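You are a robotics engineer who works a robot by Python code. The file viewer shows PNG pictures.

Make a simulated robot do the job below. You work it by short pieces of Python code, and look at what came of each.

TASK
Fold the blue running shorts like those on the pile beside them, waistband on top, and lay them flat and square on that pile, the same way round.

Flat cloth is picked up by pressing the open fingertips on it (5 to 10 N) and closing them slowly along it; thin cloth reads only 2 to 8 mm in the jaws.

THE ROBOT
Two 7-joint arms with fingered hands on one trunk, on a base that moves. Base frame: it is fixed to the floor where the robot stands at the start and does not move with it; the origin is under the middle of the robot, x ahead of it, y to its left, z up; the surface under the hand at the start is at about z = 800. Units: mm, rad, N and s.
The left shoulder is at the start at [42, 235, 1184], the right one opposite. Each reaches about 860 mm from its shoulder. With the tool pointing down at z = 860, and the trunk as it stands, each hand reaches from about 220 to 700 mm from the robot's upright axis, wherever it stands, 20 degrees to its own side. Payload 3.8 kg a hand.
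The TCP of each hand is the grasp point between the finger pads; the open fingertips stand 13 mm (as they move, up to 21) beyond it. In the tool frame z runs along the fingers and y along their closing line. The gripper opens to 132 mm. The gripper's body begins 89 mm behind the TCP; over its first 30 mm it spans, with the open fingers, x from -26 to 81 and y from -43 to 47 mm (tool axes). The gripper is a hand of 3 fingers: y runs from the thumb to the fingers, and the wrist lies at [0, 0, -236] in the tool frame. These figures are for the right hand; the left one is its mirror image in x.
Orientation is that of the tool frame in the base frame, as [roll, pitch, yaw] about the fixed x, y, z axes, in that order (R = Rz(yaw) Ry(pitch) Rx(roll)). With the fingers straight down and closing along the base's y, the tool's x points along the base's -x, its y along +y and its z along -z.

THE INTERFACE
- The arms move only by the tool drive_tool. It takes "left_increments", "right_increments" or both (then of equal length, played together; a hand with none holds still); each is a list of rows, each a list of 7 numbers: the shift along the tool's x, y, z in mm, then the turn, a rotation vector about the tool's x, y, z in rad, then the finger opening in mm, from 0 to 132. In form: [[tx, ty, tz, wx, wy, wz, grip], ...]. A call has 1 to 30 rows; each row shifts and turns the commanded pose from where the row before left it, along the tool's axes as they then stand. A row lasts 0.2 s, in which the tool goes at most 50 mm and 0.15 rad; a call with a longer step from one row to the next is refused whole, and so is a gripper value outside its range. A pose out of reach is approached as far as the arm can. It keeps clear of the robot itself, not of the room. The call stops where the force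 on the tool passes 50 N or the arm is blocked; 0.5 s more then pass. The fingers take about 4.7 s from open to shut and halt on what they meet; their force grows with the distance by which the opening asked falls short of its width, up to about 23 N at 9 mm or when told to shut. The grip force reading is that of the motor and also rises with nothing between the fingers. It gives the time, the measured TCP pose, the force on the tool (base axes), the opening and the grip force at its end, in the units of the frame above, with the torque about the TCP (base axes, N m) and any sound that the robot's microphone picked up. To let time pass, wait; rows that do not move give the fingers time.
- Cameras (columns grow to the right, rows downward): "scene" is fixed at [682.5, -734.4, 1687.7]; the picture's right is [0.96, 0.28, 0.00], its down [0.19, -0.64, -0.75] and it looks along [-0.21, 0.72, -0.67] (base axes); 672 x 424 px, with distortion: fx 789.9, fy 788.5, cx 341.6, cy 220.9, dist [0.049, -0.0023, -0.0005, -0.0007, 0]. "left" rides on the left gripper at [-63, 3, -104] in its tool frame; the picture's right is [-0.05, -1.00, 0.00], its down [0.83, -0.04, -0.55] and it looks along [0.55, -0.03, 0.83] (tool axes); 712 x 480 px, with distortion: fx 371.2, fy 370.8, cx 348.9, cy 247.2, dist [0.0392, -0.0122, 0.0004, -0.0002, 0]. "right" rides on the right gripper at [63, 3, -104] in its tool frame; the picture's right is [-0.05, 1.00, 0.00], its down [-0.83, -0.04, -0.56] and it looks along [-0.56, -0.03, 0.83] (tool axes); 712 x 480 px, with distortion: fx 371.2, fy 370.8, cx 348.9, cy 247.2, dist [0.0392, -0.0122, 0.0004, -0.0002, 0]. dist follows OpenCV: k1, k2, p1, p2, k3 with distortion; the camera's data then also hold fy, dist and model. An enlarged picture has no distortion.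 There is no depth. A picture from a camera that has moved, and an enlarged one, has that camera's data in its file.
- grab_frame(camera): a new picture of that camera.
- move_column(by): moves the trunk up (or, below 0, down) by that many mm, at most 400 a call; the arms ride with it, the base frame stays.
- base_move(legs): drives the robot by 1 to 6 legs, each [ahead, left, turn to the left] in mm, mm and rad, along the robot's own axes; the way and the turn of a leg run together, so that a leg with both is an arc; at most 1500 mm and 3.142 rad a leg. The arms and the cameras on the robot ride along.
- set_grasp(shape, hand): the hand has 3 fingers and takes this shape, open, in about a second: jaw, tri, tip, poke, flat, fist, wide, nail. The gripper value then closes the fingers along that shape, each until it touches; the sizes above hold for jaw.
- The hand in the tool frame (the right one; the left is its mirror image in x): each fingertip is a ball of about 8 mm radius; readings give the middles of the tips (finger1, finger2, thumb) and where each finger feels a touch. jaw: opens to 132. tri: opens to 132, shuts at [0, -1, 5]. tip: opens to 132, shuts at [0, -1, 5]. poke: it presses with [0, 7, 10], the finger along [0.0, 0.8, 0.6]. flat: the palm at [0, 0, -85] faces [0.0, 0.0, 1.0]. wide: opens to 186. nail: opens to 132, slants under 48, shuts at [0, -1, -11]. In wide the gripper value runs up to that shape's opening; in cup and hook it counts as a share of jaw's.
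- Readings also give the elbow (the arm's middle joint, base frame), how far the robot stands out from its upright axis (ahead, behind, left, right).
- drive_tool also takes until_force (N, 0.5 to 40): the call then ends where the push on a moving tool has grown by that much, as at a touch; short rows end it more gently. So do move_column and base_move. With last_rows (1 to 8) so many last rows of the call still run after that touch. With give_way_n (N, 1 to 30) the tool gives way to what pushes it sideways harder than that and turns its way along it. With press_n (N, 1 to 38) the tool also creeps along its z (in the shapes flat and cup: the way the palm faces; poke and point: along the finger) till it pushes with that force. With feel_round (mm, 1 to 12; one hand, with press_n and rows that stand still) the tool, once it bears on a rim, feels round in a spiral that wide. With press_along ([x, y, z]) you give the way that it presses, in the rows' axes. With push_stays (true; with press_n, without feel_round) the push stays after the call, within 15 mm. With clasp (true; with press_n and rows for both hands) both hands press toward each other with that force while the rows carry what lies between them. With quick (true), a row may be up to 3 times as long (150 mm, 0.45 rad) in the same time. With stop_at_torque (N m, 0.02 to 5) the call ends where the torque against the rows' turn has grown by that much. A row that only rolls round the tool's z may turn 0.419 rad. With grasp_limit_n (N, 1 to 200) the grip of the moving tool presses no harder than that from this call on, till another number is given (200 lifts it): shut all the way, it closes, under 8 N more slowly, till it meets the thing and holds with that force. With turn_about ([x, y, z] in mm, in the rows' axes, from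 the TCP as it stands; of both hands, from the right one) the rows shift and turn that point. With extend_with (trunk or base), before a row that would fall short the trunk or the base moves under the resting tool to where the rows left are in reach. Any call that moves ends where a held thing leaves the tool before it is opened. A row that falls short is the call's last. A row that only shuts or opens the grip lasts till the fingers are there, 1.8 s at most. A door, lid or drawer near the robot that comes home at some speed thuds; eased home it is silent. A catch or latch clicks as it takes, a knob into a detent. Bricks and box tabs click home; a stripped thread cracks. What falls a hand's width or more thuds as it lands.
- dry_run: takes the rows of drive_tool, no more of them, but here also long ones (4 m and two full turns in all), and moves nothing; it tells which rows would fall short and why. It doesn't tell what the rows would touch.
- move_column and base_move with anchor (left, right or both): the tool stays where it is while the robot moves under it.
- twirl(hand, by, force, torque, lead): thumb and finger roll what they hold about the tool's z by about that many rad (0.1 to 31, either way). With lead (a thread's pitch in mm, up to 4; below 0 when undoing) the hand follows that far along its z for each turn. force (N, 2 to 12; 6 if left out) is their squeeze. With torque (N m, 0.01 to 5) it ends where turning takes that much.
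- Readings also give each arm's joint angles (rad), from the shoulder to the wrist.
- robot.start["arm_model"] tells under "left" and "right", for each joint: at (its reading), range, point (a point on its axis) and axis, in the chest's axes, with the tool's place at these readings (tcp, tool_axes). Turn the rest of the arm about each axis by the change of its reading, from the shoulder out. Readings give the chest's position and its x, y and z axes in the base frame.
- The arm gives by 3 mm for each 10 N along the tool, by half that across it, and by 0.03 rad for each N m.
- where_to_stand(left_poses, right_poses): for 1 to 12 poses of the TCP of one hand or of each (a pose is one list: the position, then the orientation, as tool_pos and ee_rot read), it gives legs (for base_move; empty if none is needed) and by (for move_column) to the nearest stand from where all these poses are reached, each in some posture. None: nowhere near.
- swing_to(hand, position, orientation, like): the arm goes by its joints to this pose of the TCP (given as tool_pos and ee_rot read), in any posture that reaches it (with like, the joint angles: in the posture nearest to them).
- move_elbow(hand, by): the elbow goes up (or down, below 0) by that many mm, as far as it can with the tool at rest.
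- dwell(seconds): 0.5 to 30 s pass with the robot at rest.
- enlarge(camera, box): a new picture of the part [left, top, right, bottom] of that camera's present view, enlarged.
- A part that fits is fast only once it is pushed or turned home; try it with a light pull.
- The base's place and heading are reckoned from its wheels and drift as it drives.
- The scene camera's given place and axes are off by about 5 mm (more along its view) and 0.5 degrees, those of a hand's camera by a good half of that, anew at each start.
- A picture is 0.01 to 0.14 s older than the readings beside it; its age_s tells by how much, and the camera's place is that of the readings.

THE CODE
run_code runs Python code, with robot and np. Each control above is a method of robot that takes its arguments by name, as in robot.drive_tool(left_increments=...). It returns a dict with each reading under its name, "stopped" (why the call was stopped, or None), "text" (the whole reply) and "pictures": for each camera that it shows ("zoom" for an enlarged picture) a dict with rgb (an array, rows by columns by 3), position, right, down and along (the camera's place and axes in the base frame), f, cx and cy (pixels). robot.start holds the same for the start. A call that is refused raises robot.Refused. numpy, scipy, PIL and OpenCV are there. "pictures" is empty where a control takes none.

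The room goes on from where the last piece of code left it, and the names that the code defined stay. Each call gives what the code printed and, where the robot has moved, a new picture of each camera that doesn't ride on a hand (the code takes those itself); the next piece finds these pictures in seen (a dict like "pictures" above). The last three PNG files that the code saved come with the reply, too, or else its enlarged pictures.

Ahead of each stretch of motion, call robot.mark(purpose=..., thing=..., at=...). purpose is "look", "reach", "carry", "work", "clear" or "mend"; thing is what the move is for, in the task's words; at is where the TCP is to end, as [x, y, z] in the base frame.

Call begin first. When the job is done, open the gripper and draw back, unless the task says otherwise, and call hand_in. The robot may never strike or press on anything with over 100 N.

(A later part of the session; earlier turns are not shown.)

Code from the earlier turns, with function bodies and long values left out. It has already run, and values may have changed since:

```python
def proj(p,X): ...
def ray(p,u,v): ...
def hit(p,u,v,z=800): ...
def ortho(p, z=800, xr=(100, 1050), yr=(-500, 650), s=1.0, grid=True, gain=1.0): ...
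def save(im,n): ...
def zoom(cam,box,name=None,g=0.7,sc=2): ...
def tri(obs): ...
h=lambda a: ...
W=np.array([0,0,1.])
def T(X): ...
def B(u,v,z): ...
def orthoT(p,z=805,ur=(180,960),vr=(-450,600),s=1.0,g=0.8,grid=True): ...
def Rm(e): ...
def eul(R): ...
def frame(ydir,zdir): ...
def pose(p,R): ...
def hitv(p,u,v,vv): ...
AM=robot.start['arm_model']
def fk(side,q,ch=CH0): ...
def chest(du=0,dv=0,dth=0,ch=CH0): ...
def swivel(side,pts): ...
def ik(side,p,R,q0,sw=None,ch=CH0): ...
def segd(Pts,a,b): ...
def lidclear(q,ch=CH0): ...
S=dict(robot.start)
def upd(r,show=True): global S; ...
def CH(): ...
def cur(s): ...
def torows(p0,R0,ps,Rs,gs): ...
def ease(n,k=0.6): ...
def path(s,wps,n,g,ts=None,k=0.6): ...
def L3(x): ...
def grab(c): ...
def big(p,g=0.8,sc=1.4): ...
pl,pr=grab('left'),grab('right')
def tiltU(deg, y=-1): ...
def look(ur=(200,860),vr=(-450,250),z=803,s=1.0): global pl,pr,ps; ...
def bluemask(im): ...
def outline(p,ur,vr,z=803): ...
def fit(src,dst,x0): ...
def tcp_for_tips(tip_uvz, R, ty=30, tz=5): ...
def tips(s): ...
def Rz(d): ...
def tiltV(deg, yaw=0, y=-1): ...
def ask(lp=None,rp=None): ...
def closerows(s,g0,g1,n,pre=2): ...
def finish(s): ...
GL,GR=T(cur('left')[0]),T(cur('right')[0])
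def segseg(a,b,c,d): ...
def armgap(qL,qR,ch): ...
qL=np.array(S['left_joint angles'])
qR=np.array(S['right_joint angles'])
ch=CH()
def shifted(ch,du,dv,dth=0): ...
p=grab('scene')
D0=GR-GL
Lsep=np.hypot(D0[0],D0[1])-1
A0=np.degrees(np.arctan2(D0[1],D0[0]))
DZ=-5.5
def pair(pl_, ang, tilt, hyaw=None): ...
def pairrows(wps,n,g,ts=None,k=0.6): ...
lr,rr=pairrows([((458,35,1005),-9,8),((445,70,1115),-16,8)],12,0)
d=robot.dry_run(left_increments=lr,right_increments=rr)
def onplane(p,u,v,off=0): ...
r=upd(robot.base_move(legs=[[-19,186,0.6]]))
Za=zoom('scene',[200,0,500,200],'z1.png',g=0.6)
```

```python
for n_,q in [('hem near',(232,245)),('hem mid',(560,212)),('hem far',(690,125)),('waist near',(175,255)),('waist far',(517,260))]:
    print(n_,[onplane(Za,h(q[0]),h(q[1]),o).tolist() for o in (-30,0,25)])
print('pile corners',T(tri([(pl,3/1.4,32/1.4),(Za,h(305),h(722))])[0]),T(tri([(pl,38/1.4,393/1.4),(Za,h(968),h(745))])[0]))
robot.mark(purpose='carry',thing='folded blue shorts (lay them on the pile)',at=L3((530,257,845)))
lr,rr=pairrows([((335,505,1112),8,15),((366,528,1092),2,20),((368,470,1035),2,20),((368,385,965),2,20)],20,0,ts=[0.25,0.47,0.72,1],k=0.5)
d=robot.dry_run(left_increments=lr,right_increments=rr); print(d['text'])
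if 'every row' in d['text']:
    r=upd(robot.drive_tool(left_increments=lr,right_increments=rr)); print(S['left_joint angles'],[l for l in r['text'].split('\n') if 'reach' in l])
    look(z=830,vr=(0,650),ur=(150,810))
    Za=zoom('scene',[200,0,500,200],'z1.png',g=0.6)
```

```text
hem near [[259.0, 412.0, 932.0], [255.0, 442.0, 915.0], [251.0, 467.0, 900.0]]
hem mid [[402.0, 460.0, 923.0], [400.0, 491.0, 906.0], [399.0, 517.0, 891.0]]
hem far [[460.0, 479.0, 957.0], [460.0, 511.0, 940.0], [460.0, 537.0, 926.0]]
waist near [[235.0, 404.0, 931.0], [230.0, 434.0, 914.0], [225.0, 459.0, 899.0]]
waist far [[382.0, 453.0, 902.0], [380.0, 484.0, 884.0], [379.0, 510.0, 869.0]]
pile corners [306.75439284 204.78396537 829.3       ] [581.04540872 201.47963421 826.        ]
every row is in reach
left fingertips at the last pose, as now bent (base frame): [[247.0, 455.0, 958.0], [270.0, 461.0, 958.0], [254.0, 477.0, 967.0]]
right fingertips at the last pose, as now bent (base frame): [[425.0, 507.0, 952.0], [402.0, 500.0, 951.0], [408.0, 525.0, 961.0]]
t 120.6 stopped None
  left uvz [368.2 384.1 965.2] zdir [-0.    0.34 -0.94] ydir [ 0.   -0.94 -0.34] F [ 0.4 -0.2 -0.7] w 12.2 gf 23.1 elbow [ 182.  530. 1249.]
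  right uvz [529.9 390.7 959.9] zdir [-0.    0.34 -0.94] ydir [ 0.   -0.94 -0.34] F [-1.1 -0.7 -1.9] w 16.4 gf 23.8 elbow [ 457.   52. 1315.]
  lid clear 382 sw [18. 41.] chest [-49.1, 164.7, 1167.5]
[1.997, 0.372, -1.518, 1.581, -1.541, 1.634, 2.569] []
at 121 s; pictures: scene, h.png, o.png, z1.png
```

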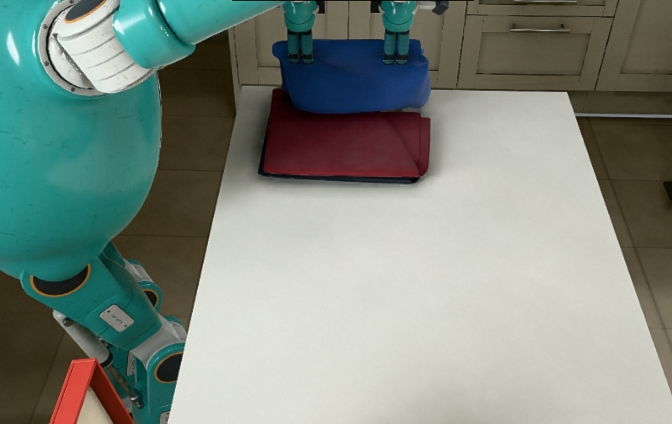

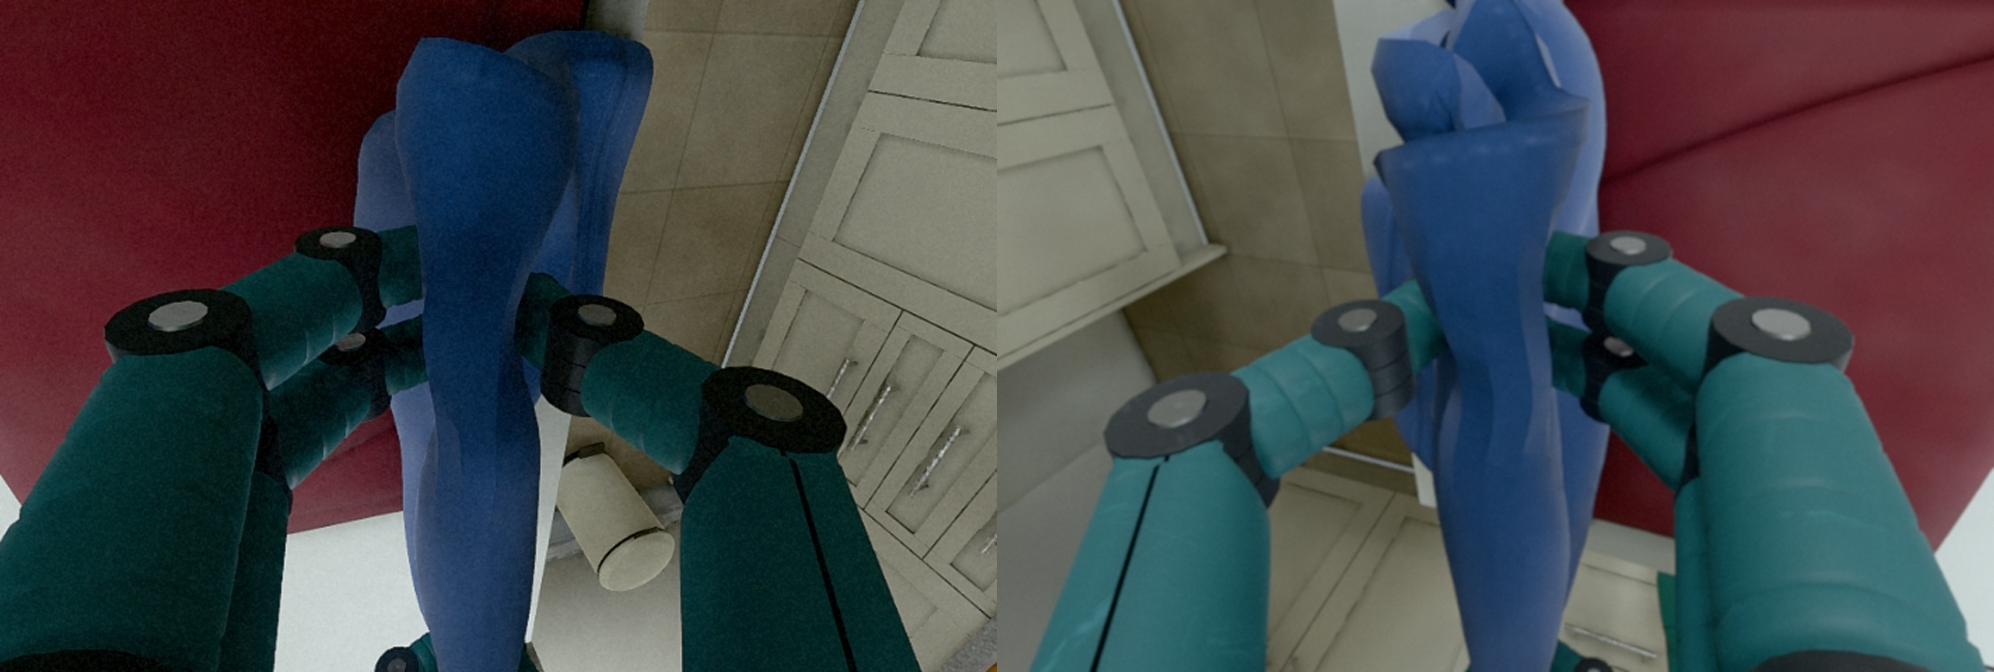

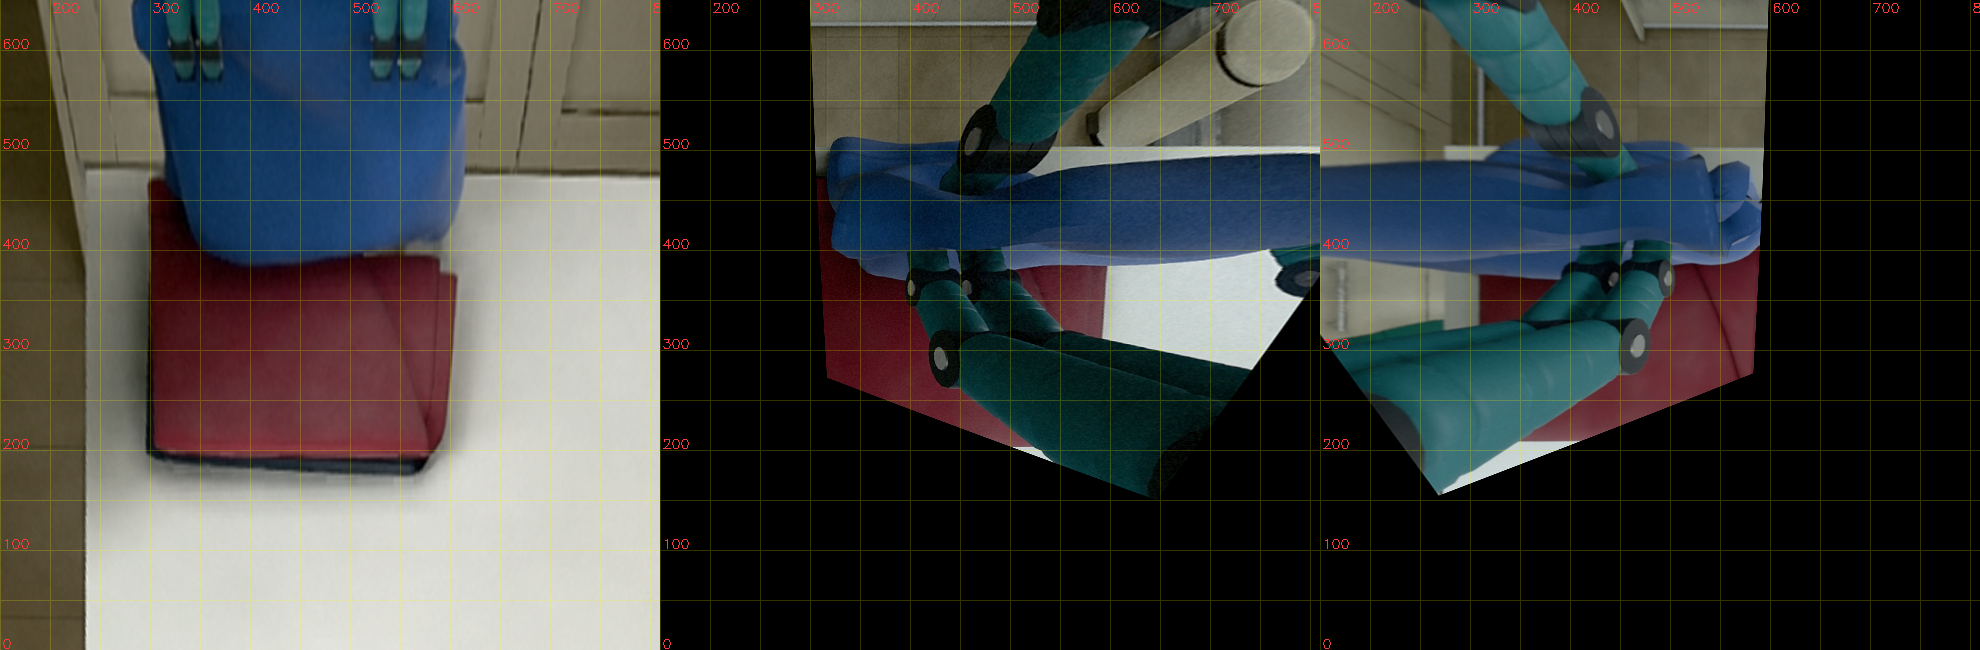

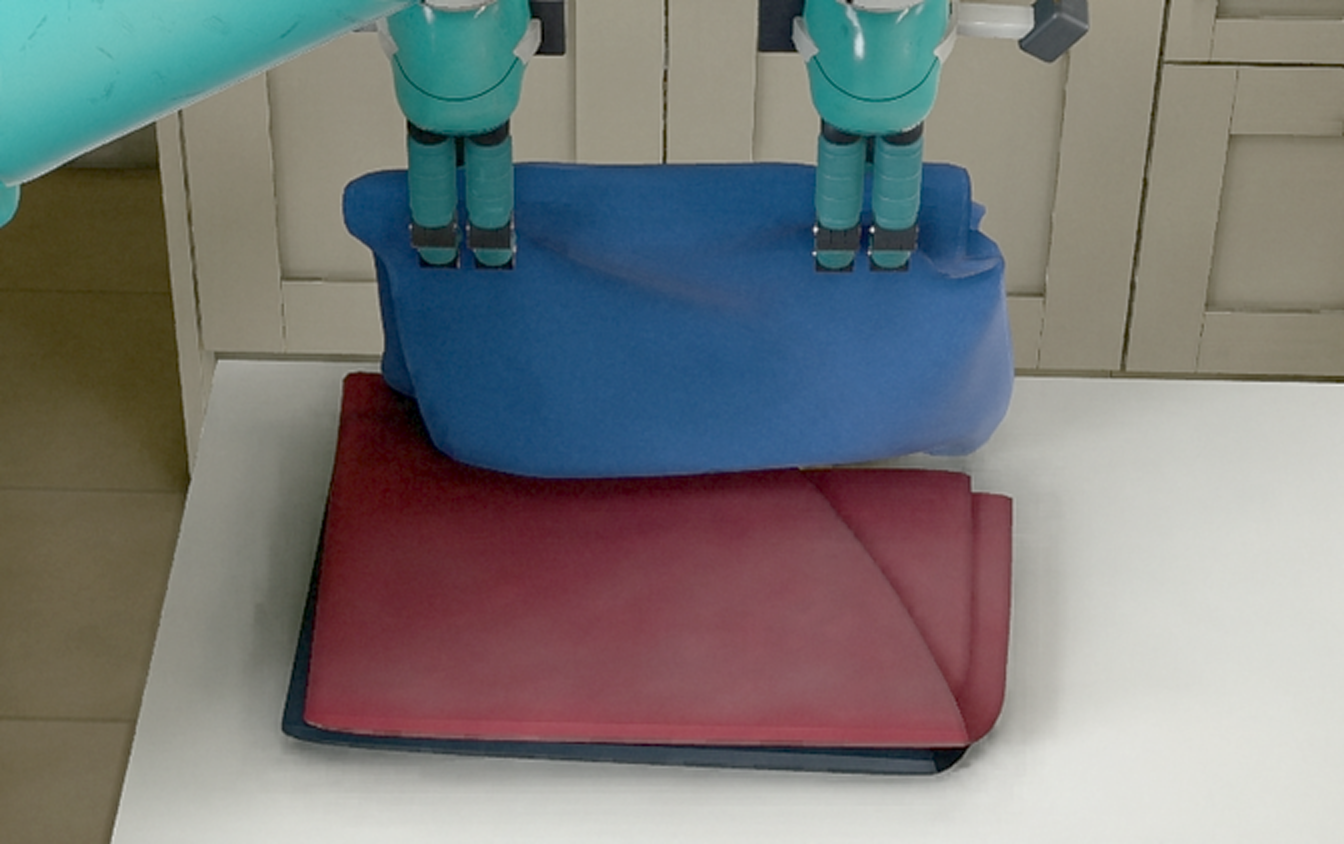

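```python
lr,rr=pairrows([((361,325,915),2.5,21),((359,275,872),3,22)],9,0,k=0.6)
d=robot.dry_run(left_increments=lr,right_increments=rr); print(d['text'])
if 'every row' in d['text']:
    r=upd(robot.drive_tool(left_increments=lr,right_increments=rr)); print(S['left_joint angles'],[l for l in r['text'].split('\n') if 'reach' in l])
    look(z=838,vr=(100,600),ur=(230,700),s=1.4)
    Za=zoom('scene',[220,50,480,200],'z1.png',g=0.6)
```

```text
every row is in reach
left fingertips at the last pose, as now bent (base frame): [[267.0, 348.0, 865.0], [290.0, 354.0, 864.0], [273.0, 370.0, 875.0]]
right fingertips at the last pose, as now bent (base frame): [[444.0, 401.0, 858.0], [421.0, 394.0, 857.0], [426.0, 419.0, 868.0]]
t 122.9 stopped None
  left uvz [360.2 276.  872.4] zdir [-0.01  0.38 -0.93] ydir [ 0.02 -0.93 -0.38] F [ 0.5  0.6 -0.5] w 12.0 gf 22.9 elbow [ 218.  431. 1187.]
  right uvz [520.3 283.8 866.1] zdir [-0.    0.37 -0.93] ydir [ 0.01 -0.93 -0.37] F [-0.9 -0.8 -1.6] w 16.4 gf 23.3 elbow [ 473.  -28. 1278.]
  lid clear 378 sw [18. 41.] chest [-49.4, 164.7, 1167.8]
[1.927, 0.002, -1.604, 1.384, -1.613, 1.588, 2.761] []
at 123 s; pictures: scene, h.png, o.png, z1.png
```

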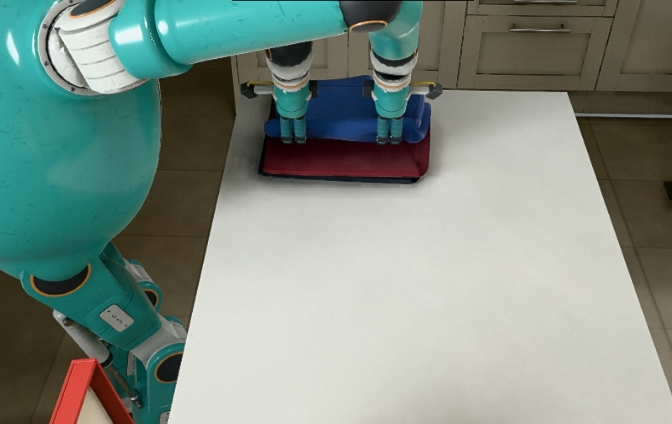

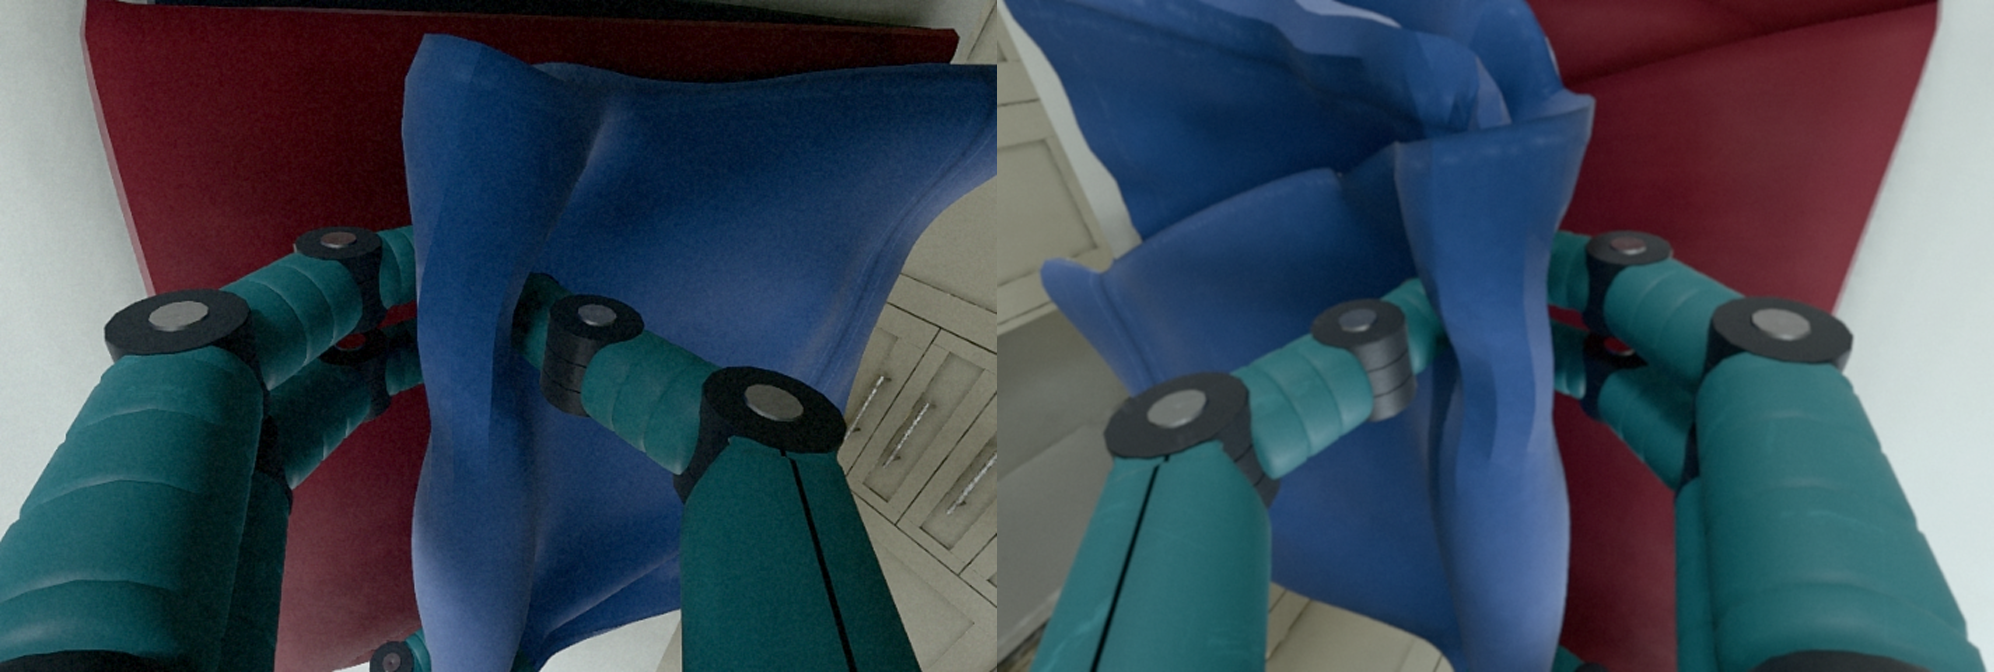

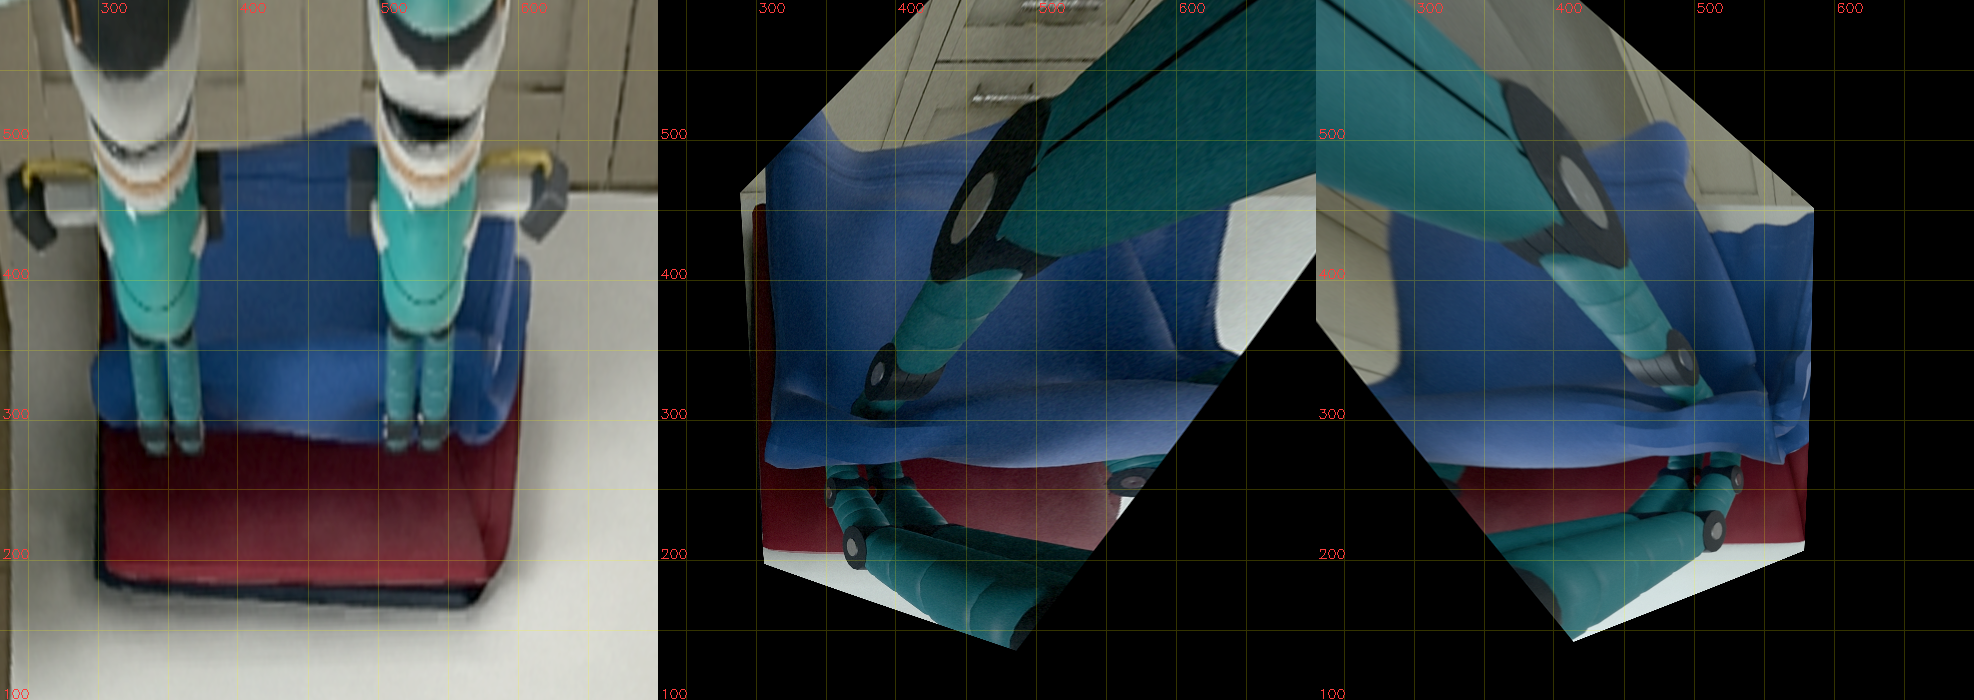

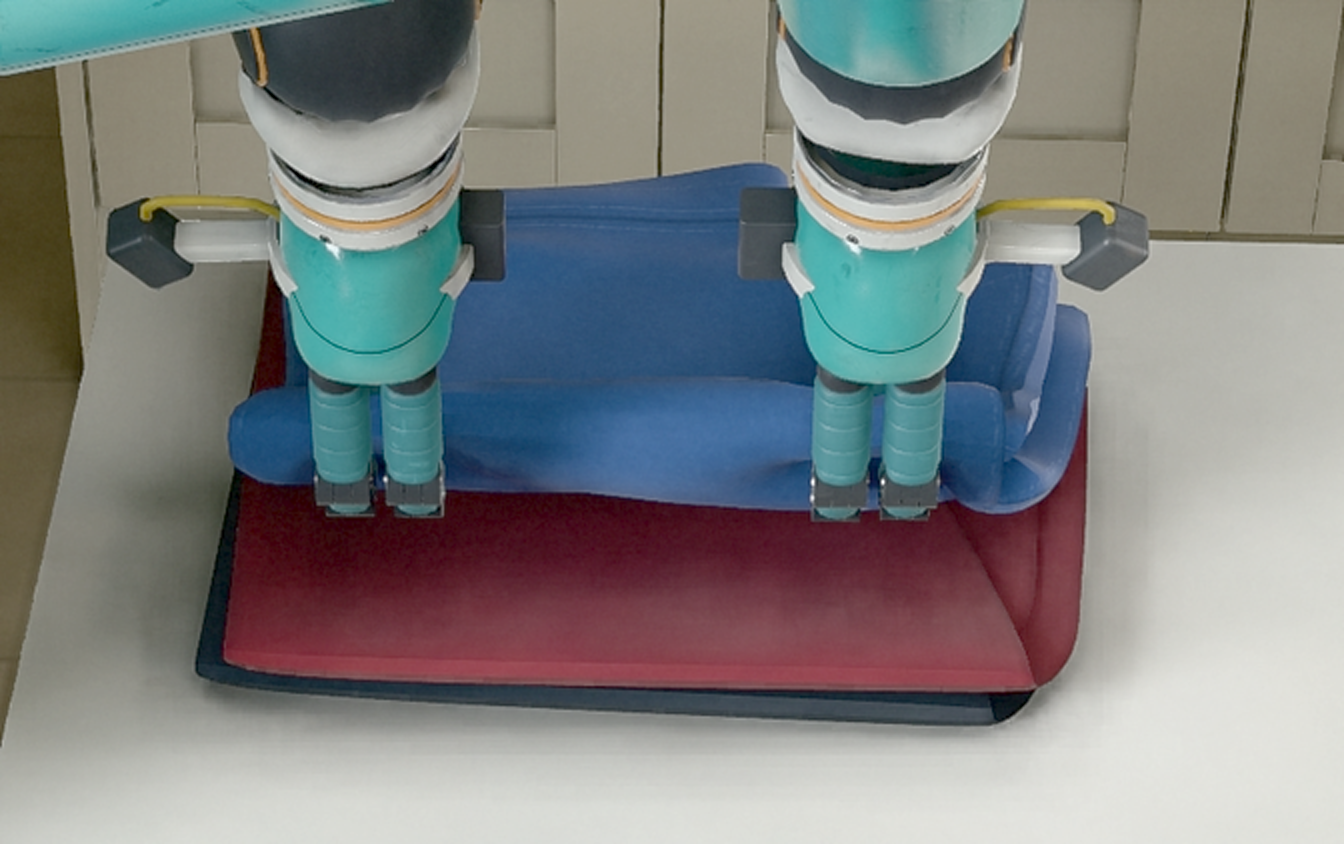

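```python
lr,rr=pairrows([((360,258,858),2.5,27),((360,245,853),2,32)],6,0,k=0.6)
d=robot.dry_run(left_increments=lr,right_increments=rr); print(d['text'])
if 'every row' in d['text']:
    r=upd(robot.drive_tool(left_increments=lr,right_increments=rr,until_force=6)); print(tips('left'),tips('right'))
    look(z=838,vr=(100,600),ur=(230,700),s=1.4)
    Za=zoom('scene',[220,50,480,200],'z1.png',g=0.6)
```

```text
every row is in reach
left fingertips at the last pose, as now bent (base frame): [[274.0, 320.0, 844.0], [297.0, 325.0, 844.0], [281.0, 339.0, 857.0]]
right fingertips at the last pose, as now bent (base frame): [[453.0, 371.0, 838.0], [430.0, 364.0, 837.0], [436.0, 387.0, 852.0]]
t 125.2 stopped None
  left uvz [359.  244.9 853.3] zdir [-0.    0.53 -0.85] ydir [ 0.   -0.85 -0.53] F [ 0.6  1.  -0.2] w 12.0 gf 23.3 elbow [ 219.  358. 1167.]
  right uvz [521.5 250.9 848.1] zdir [-0.    0.53 -0.85] ydir [ 0.   -0.85 -0.53] F [-2.2  0.2 -1.5] w 16.4 gf 22.9 elbow [ 468.  -87. 1252.]
  lid clear 352 sw [21. 39.] chest [-49.6, 164.7, 1167.8]
[[347.4 238.6 845.2]
 [370.7 238.  843.9]
 [358.6 255.5 857.7]] [[534.4 241.7 838. ]
 [509.5 241.  838.4]
 [521.9 261.3 853. ]]
at 127 s; pictures: scene, h.png, o.png, z1.png
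```

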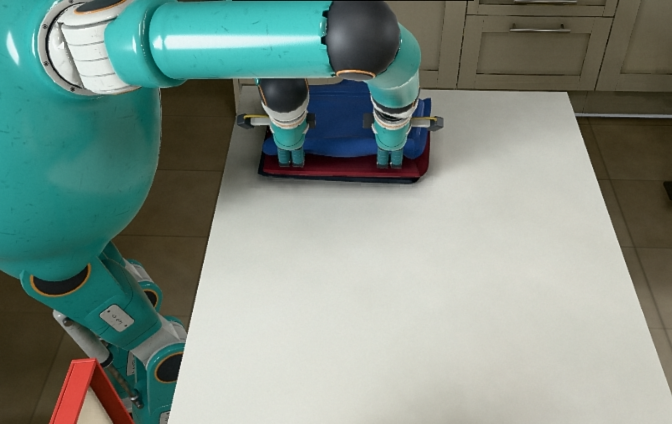

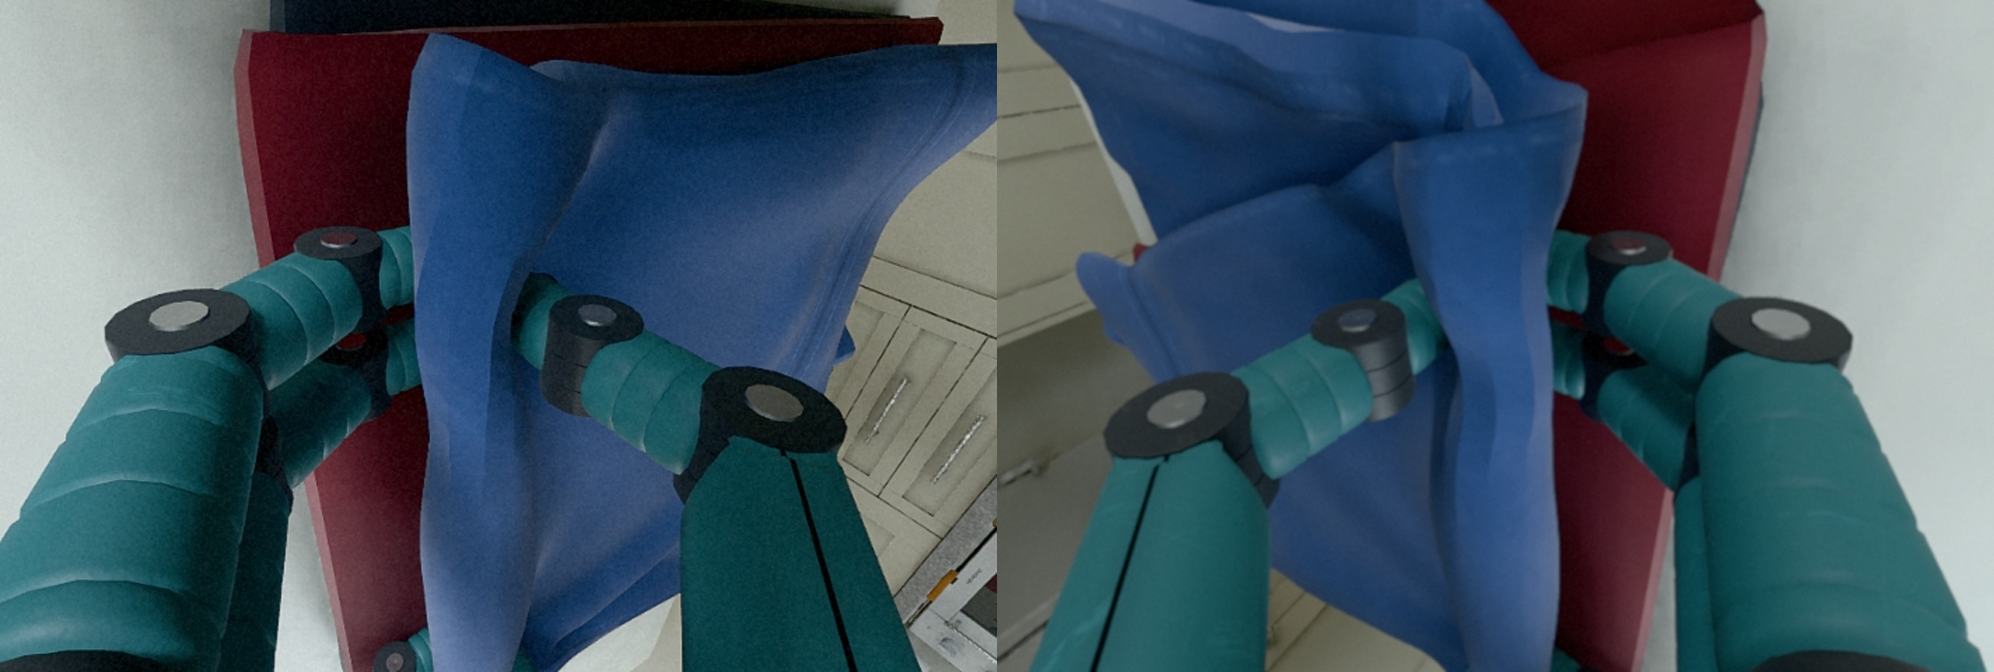

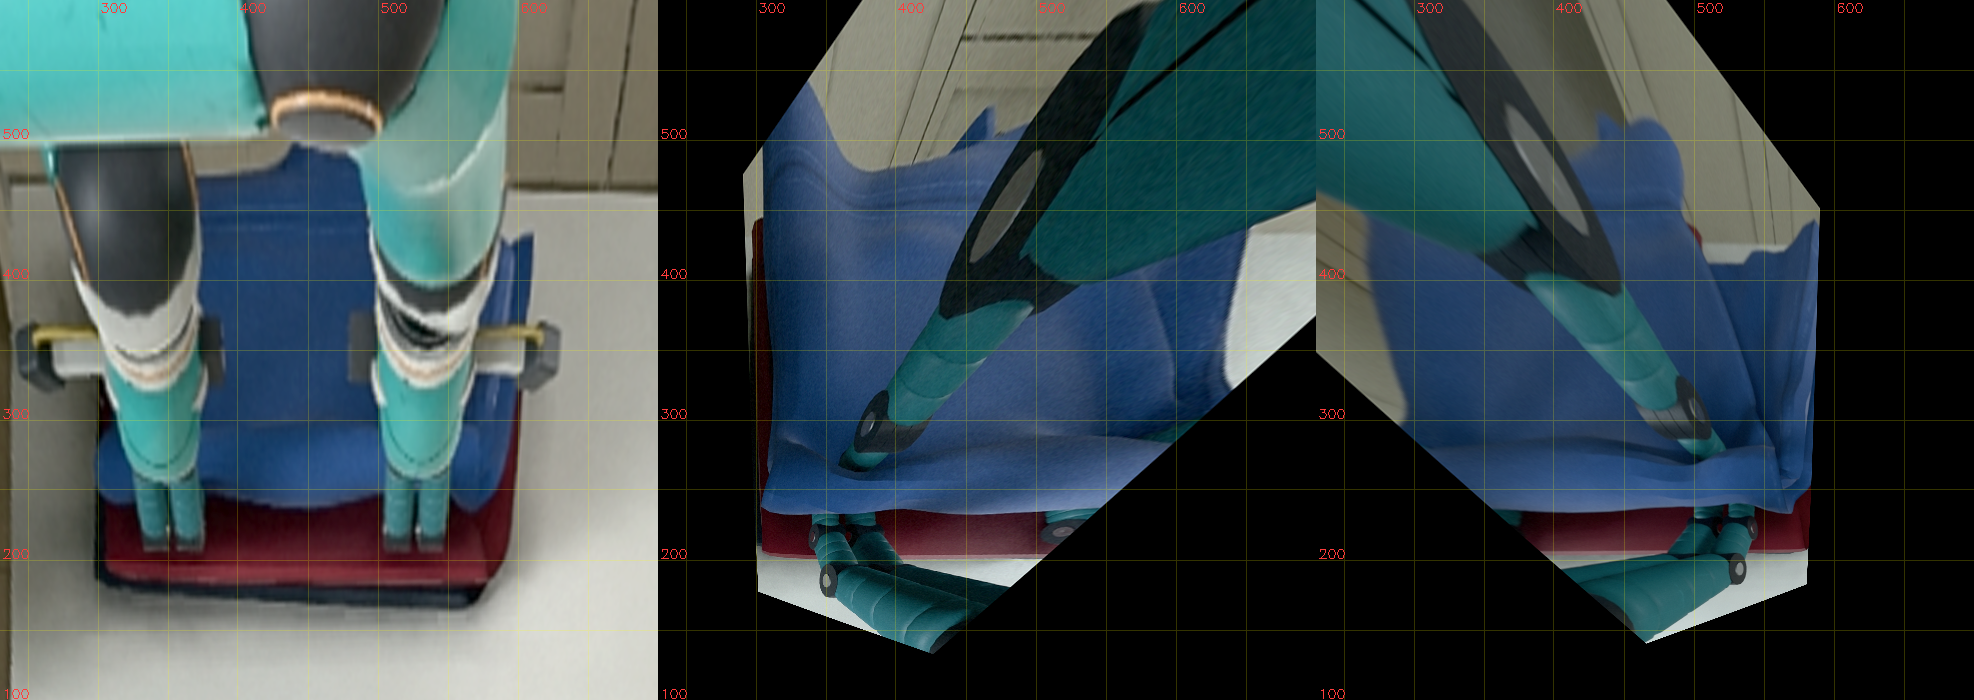

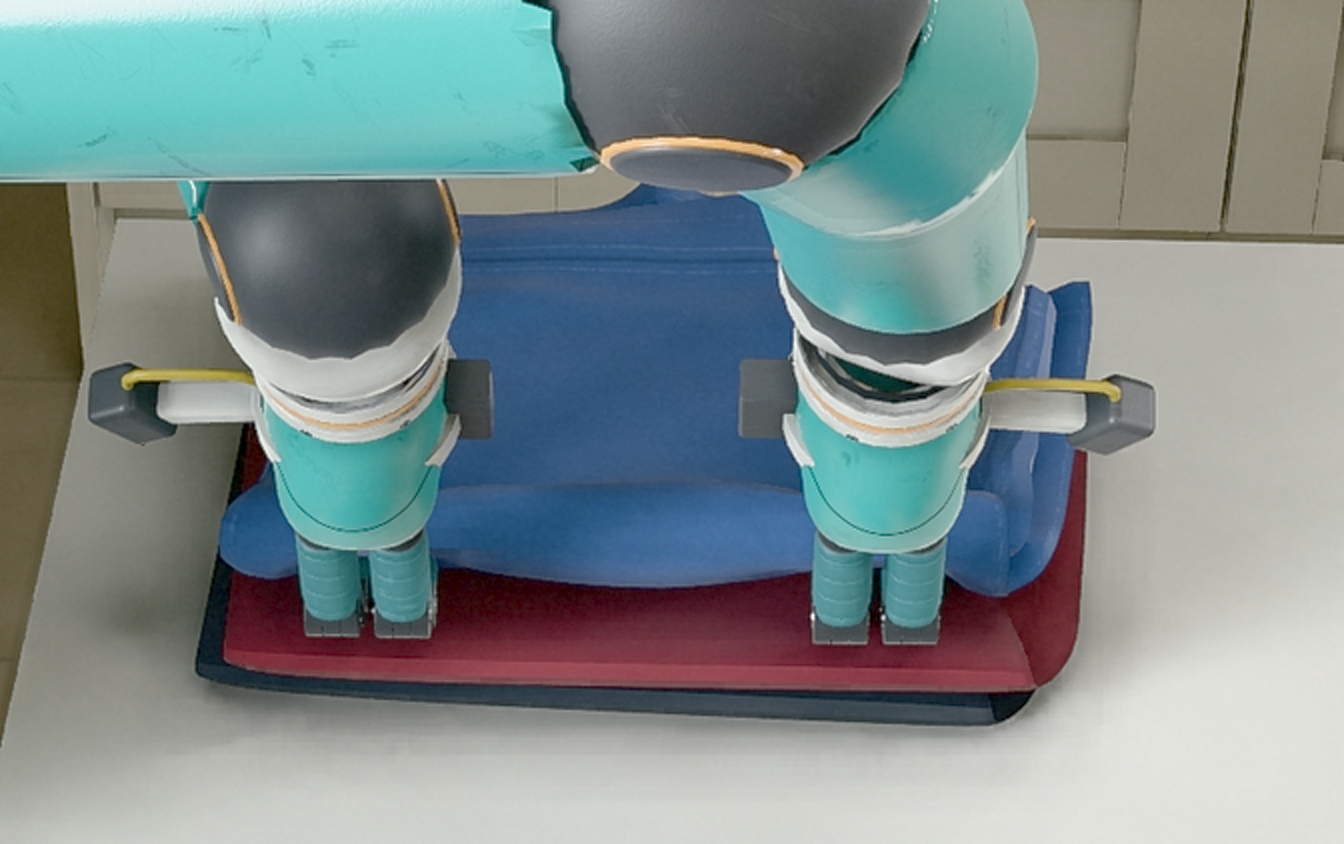

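```python
pL,RL_=T(cur('left')[0]),cur('left')[1]; pR,RR_=T(cur('right')[0]),cur('right')[1]
def seq(s,offs,gs):
    p0,R0=cur(s); return torows(p0,R0,[p0+B(*o) for o in offs],[R0]*len(offs),gs)
robot.mark(purpose='clear',thing='folded blue shorts (let go on the pile)',at=L3(pR+[0,-45,16]))
offs=[(0,-4,-1),(0,-8,-1),(0,-8,0),(0,-8,2),(0,-9,4),(0,-11,5.5),(0,-14,7),(0,-18,8.5),(0,-24,10),(0,-31,11.5),(0,-38,13),(0,-45,16)]
gs=[0,0,20,26,32,37,42,47,52,56,56,56]
lr,rr=seq('left',offs,gs),seq('right',offs,gs)
d=robot.dry_run(left_increments=lr,right_increments=rr); print(d['text'])
r=upd(robot.drive_tool(left_increments=lr,right_increments=rr,until_force=8)); print(tips('left'),tips('right'))
look(z=838,vr=(100,600),ur=(230,700),s=1.4)
Za=zoom('scene',[220,50,480,200],'z1.png',g=0.6)
```

```text
every row is in reach
left fingertips at the last pose, as now bent (base frame): [[285.0, 277.0, 860.0], [309.0, 282.0, 860.0], [293.0, 296.0, 873.0]]
right fingertips at the last pose, as now bent (base frame): [[465.0, 328.0, 854.0], [442.0, 321.0, 854.0], [448.0, 344.0, 868.0]]
t 130.8 stopped None
  left uvz [359.3 199.4 868.6] zdir [-0.    0.53 -0.85] ydir [ 0.   -0.85 -0.53] F [-0.2 -0.4 -0.1] w 56.7 gf 0.1 elbow [ 212.  315. 1168.]
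  right uvz [521.7 205.8 863.8] zdir [-0.    0.53 -0.85] ydir [ 0.   -0.85 -0.53] F [-1.9 -1.2 -2.5] w 56.4 gf 0.1 elbow [ 448. -139. 1254.]
  lid clear 321 sw [20. 36.] chest [-49.5, 164.6, 1167.8]
[[347.2 170.6 844.7]
 [370.9 171.7 844.9]
 [359.1 233.1 884.5]] [[534.  177.1 839.9]
 [509.1 178.7 840.8]
 [520.9 239.  880. ]]
at 131 s; pictures: scene, h.png, o.png, z1.png
```

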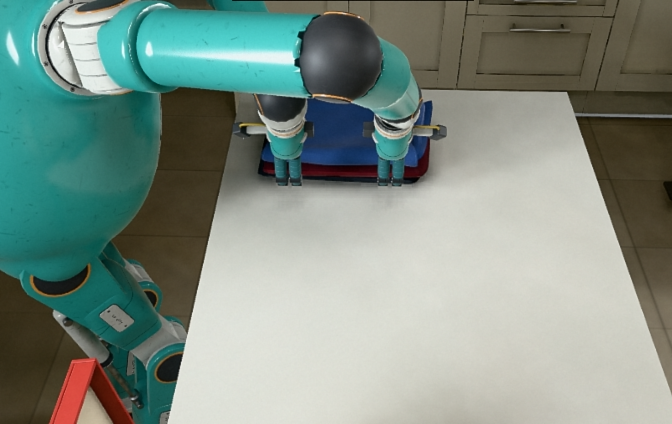

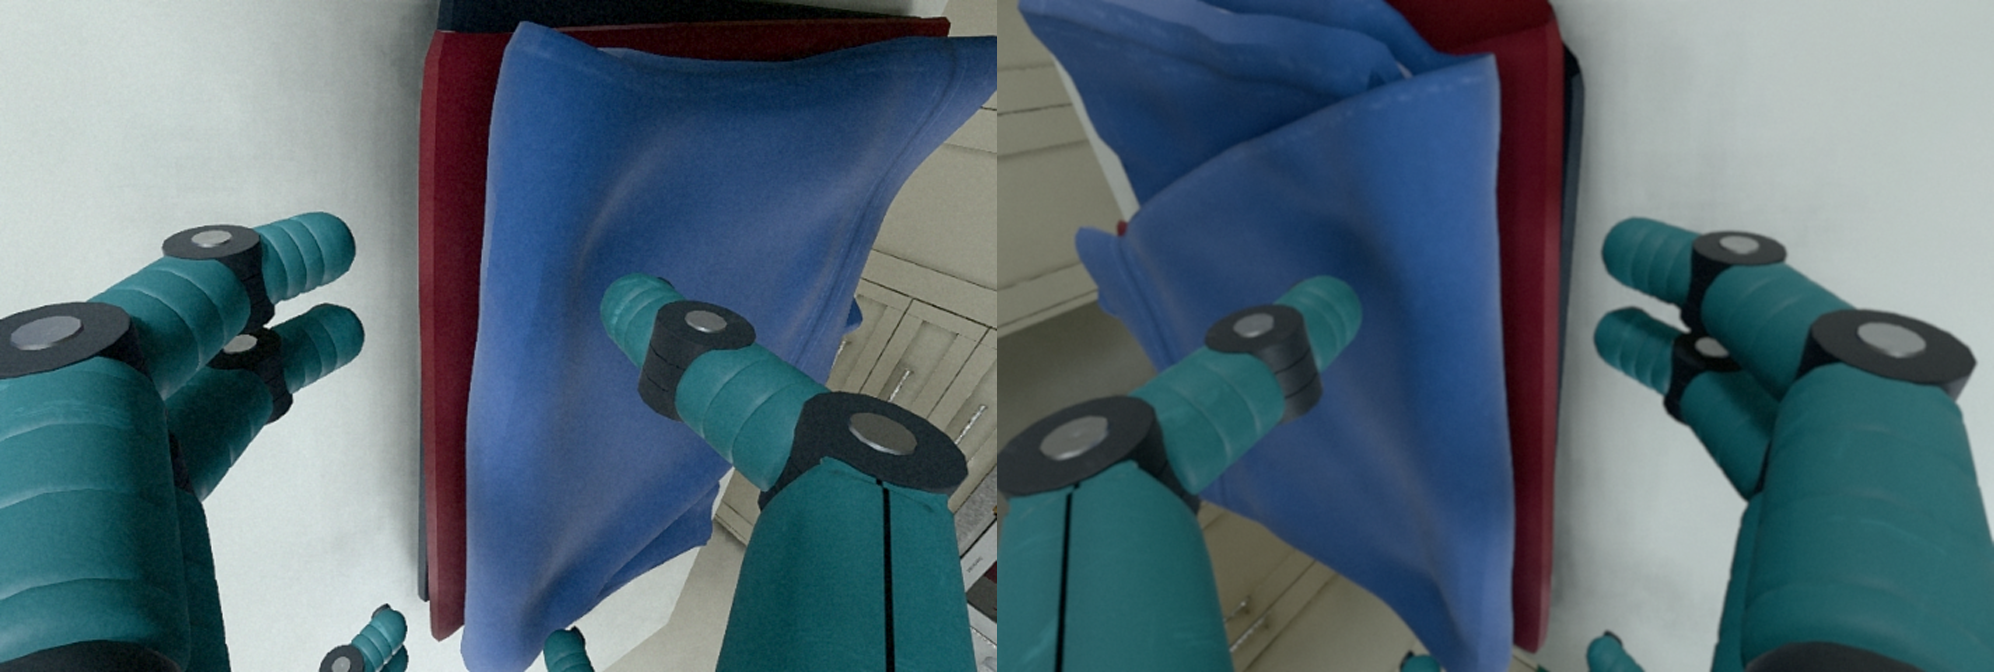

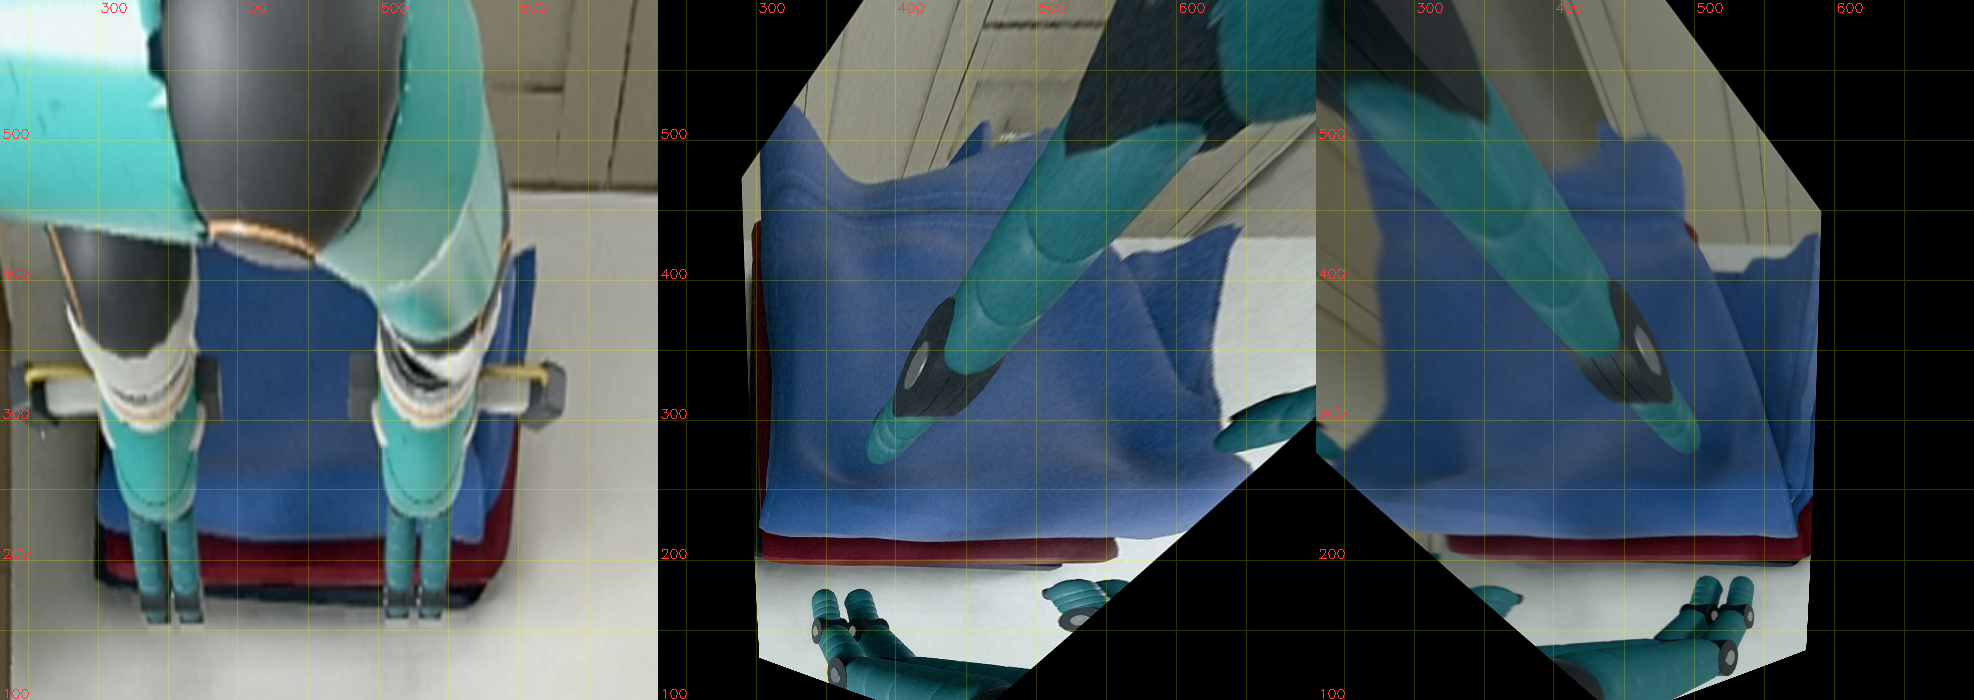

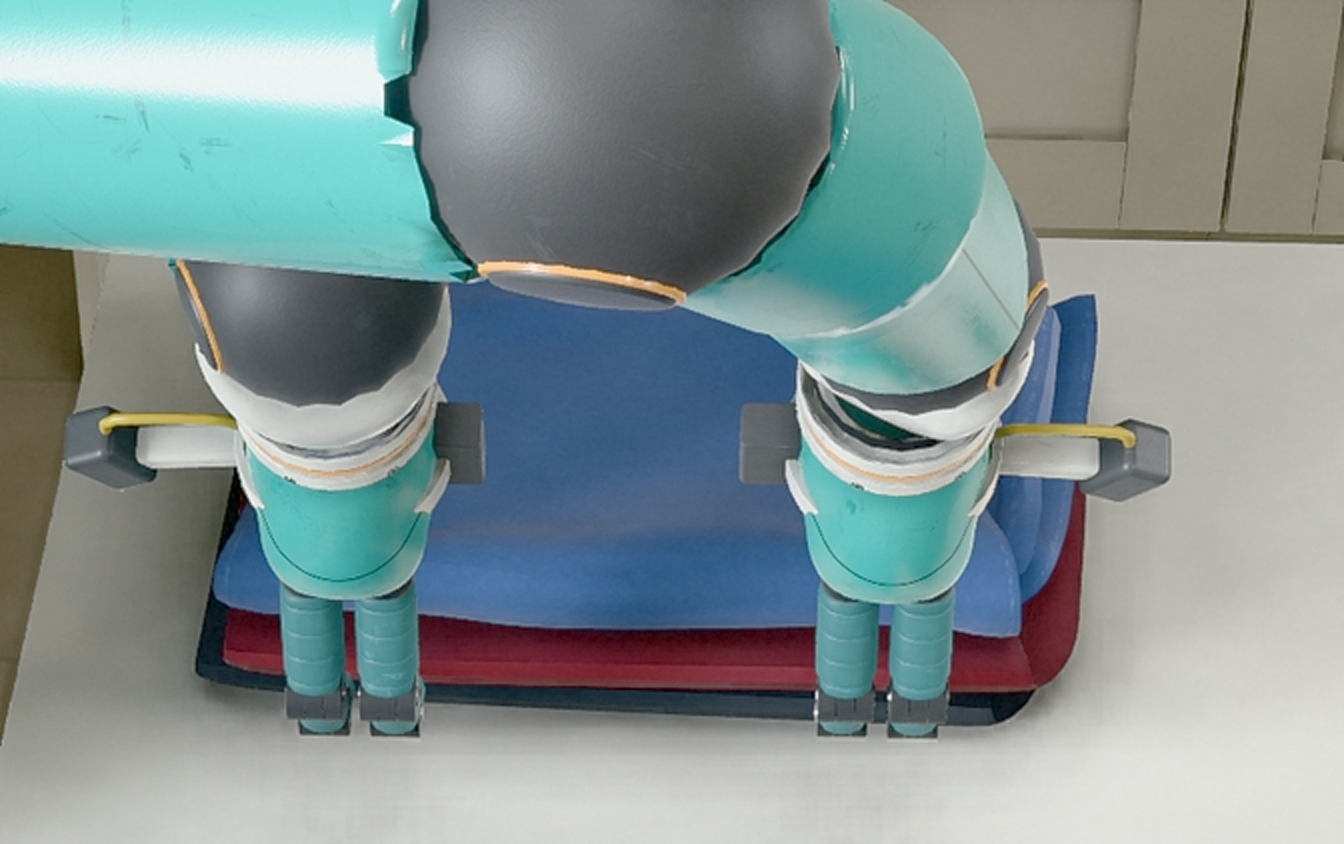

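```python
robot.mark(purpose='clear',thing='folded blue shorts on the pile',at=L3((610,330,1050)))
pL=T(cur('left')[0]);pR=T(cur('right')[0])
lr=path('left',[(pL+[-3,5,55],None),((305,400,1050),tiltV(0,10))],14,np.linspace(60,132,14),ts=[0.27,1],k=0.6)
rr=path('right',[(pR+[3,5,55],None),((610,330,1050),tiltV(3,0))],14,np.linspace(60,132,14),ts=[0.27,1],k=0.6)
d=robot.dry_run(left_increments=lr,right_increments=rr); print(d['text'])
if 'every row' in d['text']:
    r=upd(robot.drive_tool(left_increments=lr,right_increments=rr))
    look(z=840,vr=(100,600),ur=(230,700),s=1.4)
    Za=zoom('scene',[235,55,465,200],'z1.png',g=0.6)
```

```text
every row is in reach
left fingertips at the last pose, as now bent (base frame): [[196.0, 427.0, 1045.0], [217.0, 438.0, 1045.0], [176.0, 500.0, 1046.0]]
right fingertips at the last pose, as now bent (base frame): [[525.0, 444.0, 1043.0], [502.0, 439.0, 1043.0], [494.0, 513.0, 1047.0]]
t 134.2 stopped None
  left uvz [ 305.3  400.8 1050.1] zdir [ 0. -0. -1.] ydir [ 0.17 -0.99  0.  ] F [ 0.2 -0.3 -0.2] w 132.1 gf 0.1 elbow [ 104.  623. 1280.]
  right uvz [ 609.7  329.9 1049.2] zdir [-0.    0.05 -1.  ] ydir [-0.   -1.   -0.05] F [-0.3 -0.  -0.4] w 132.1 gf 0.1 elbow [ 452.   67. 1319.]
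  lid clear 382 sw [10. 35.] chest [-48.9, 164.8, 1167.0]
at 134 s; pictures: scene, h.png, o.png, z1.png
```

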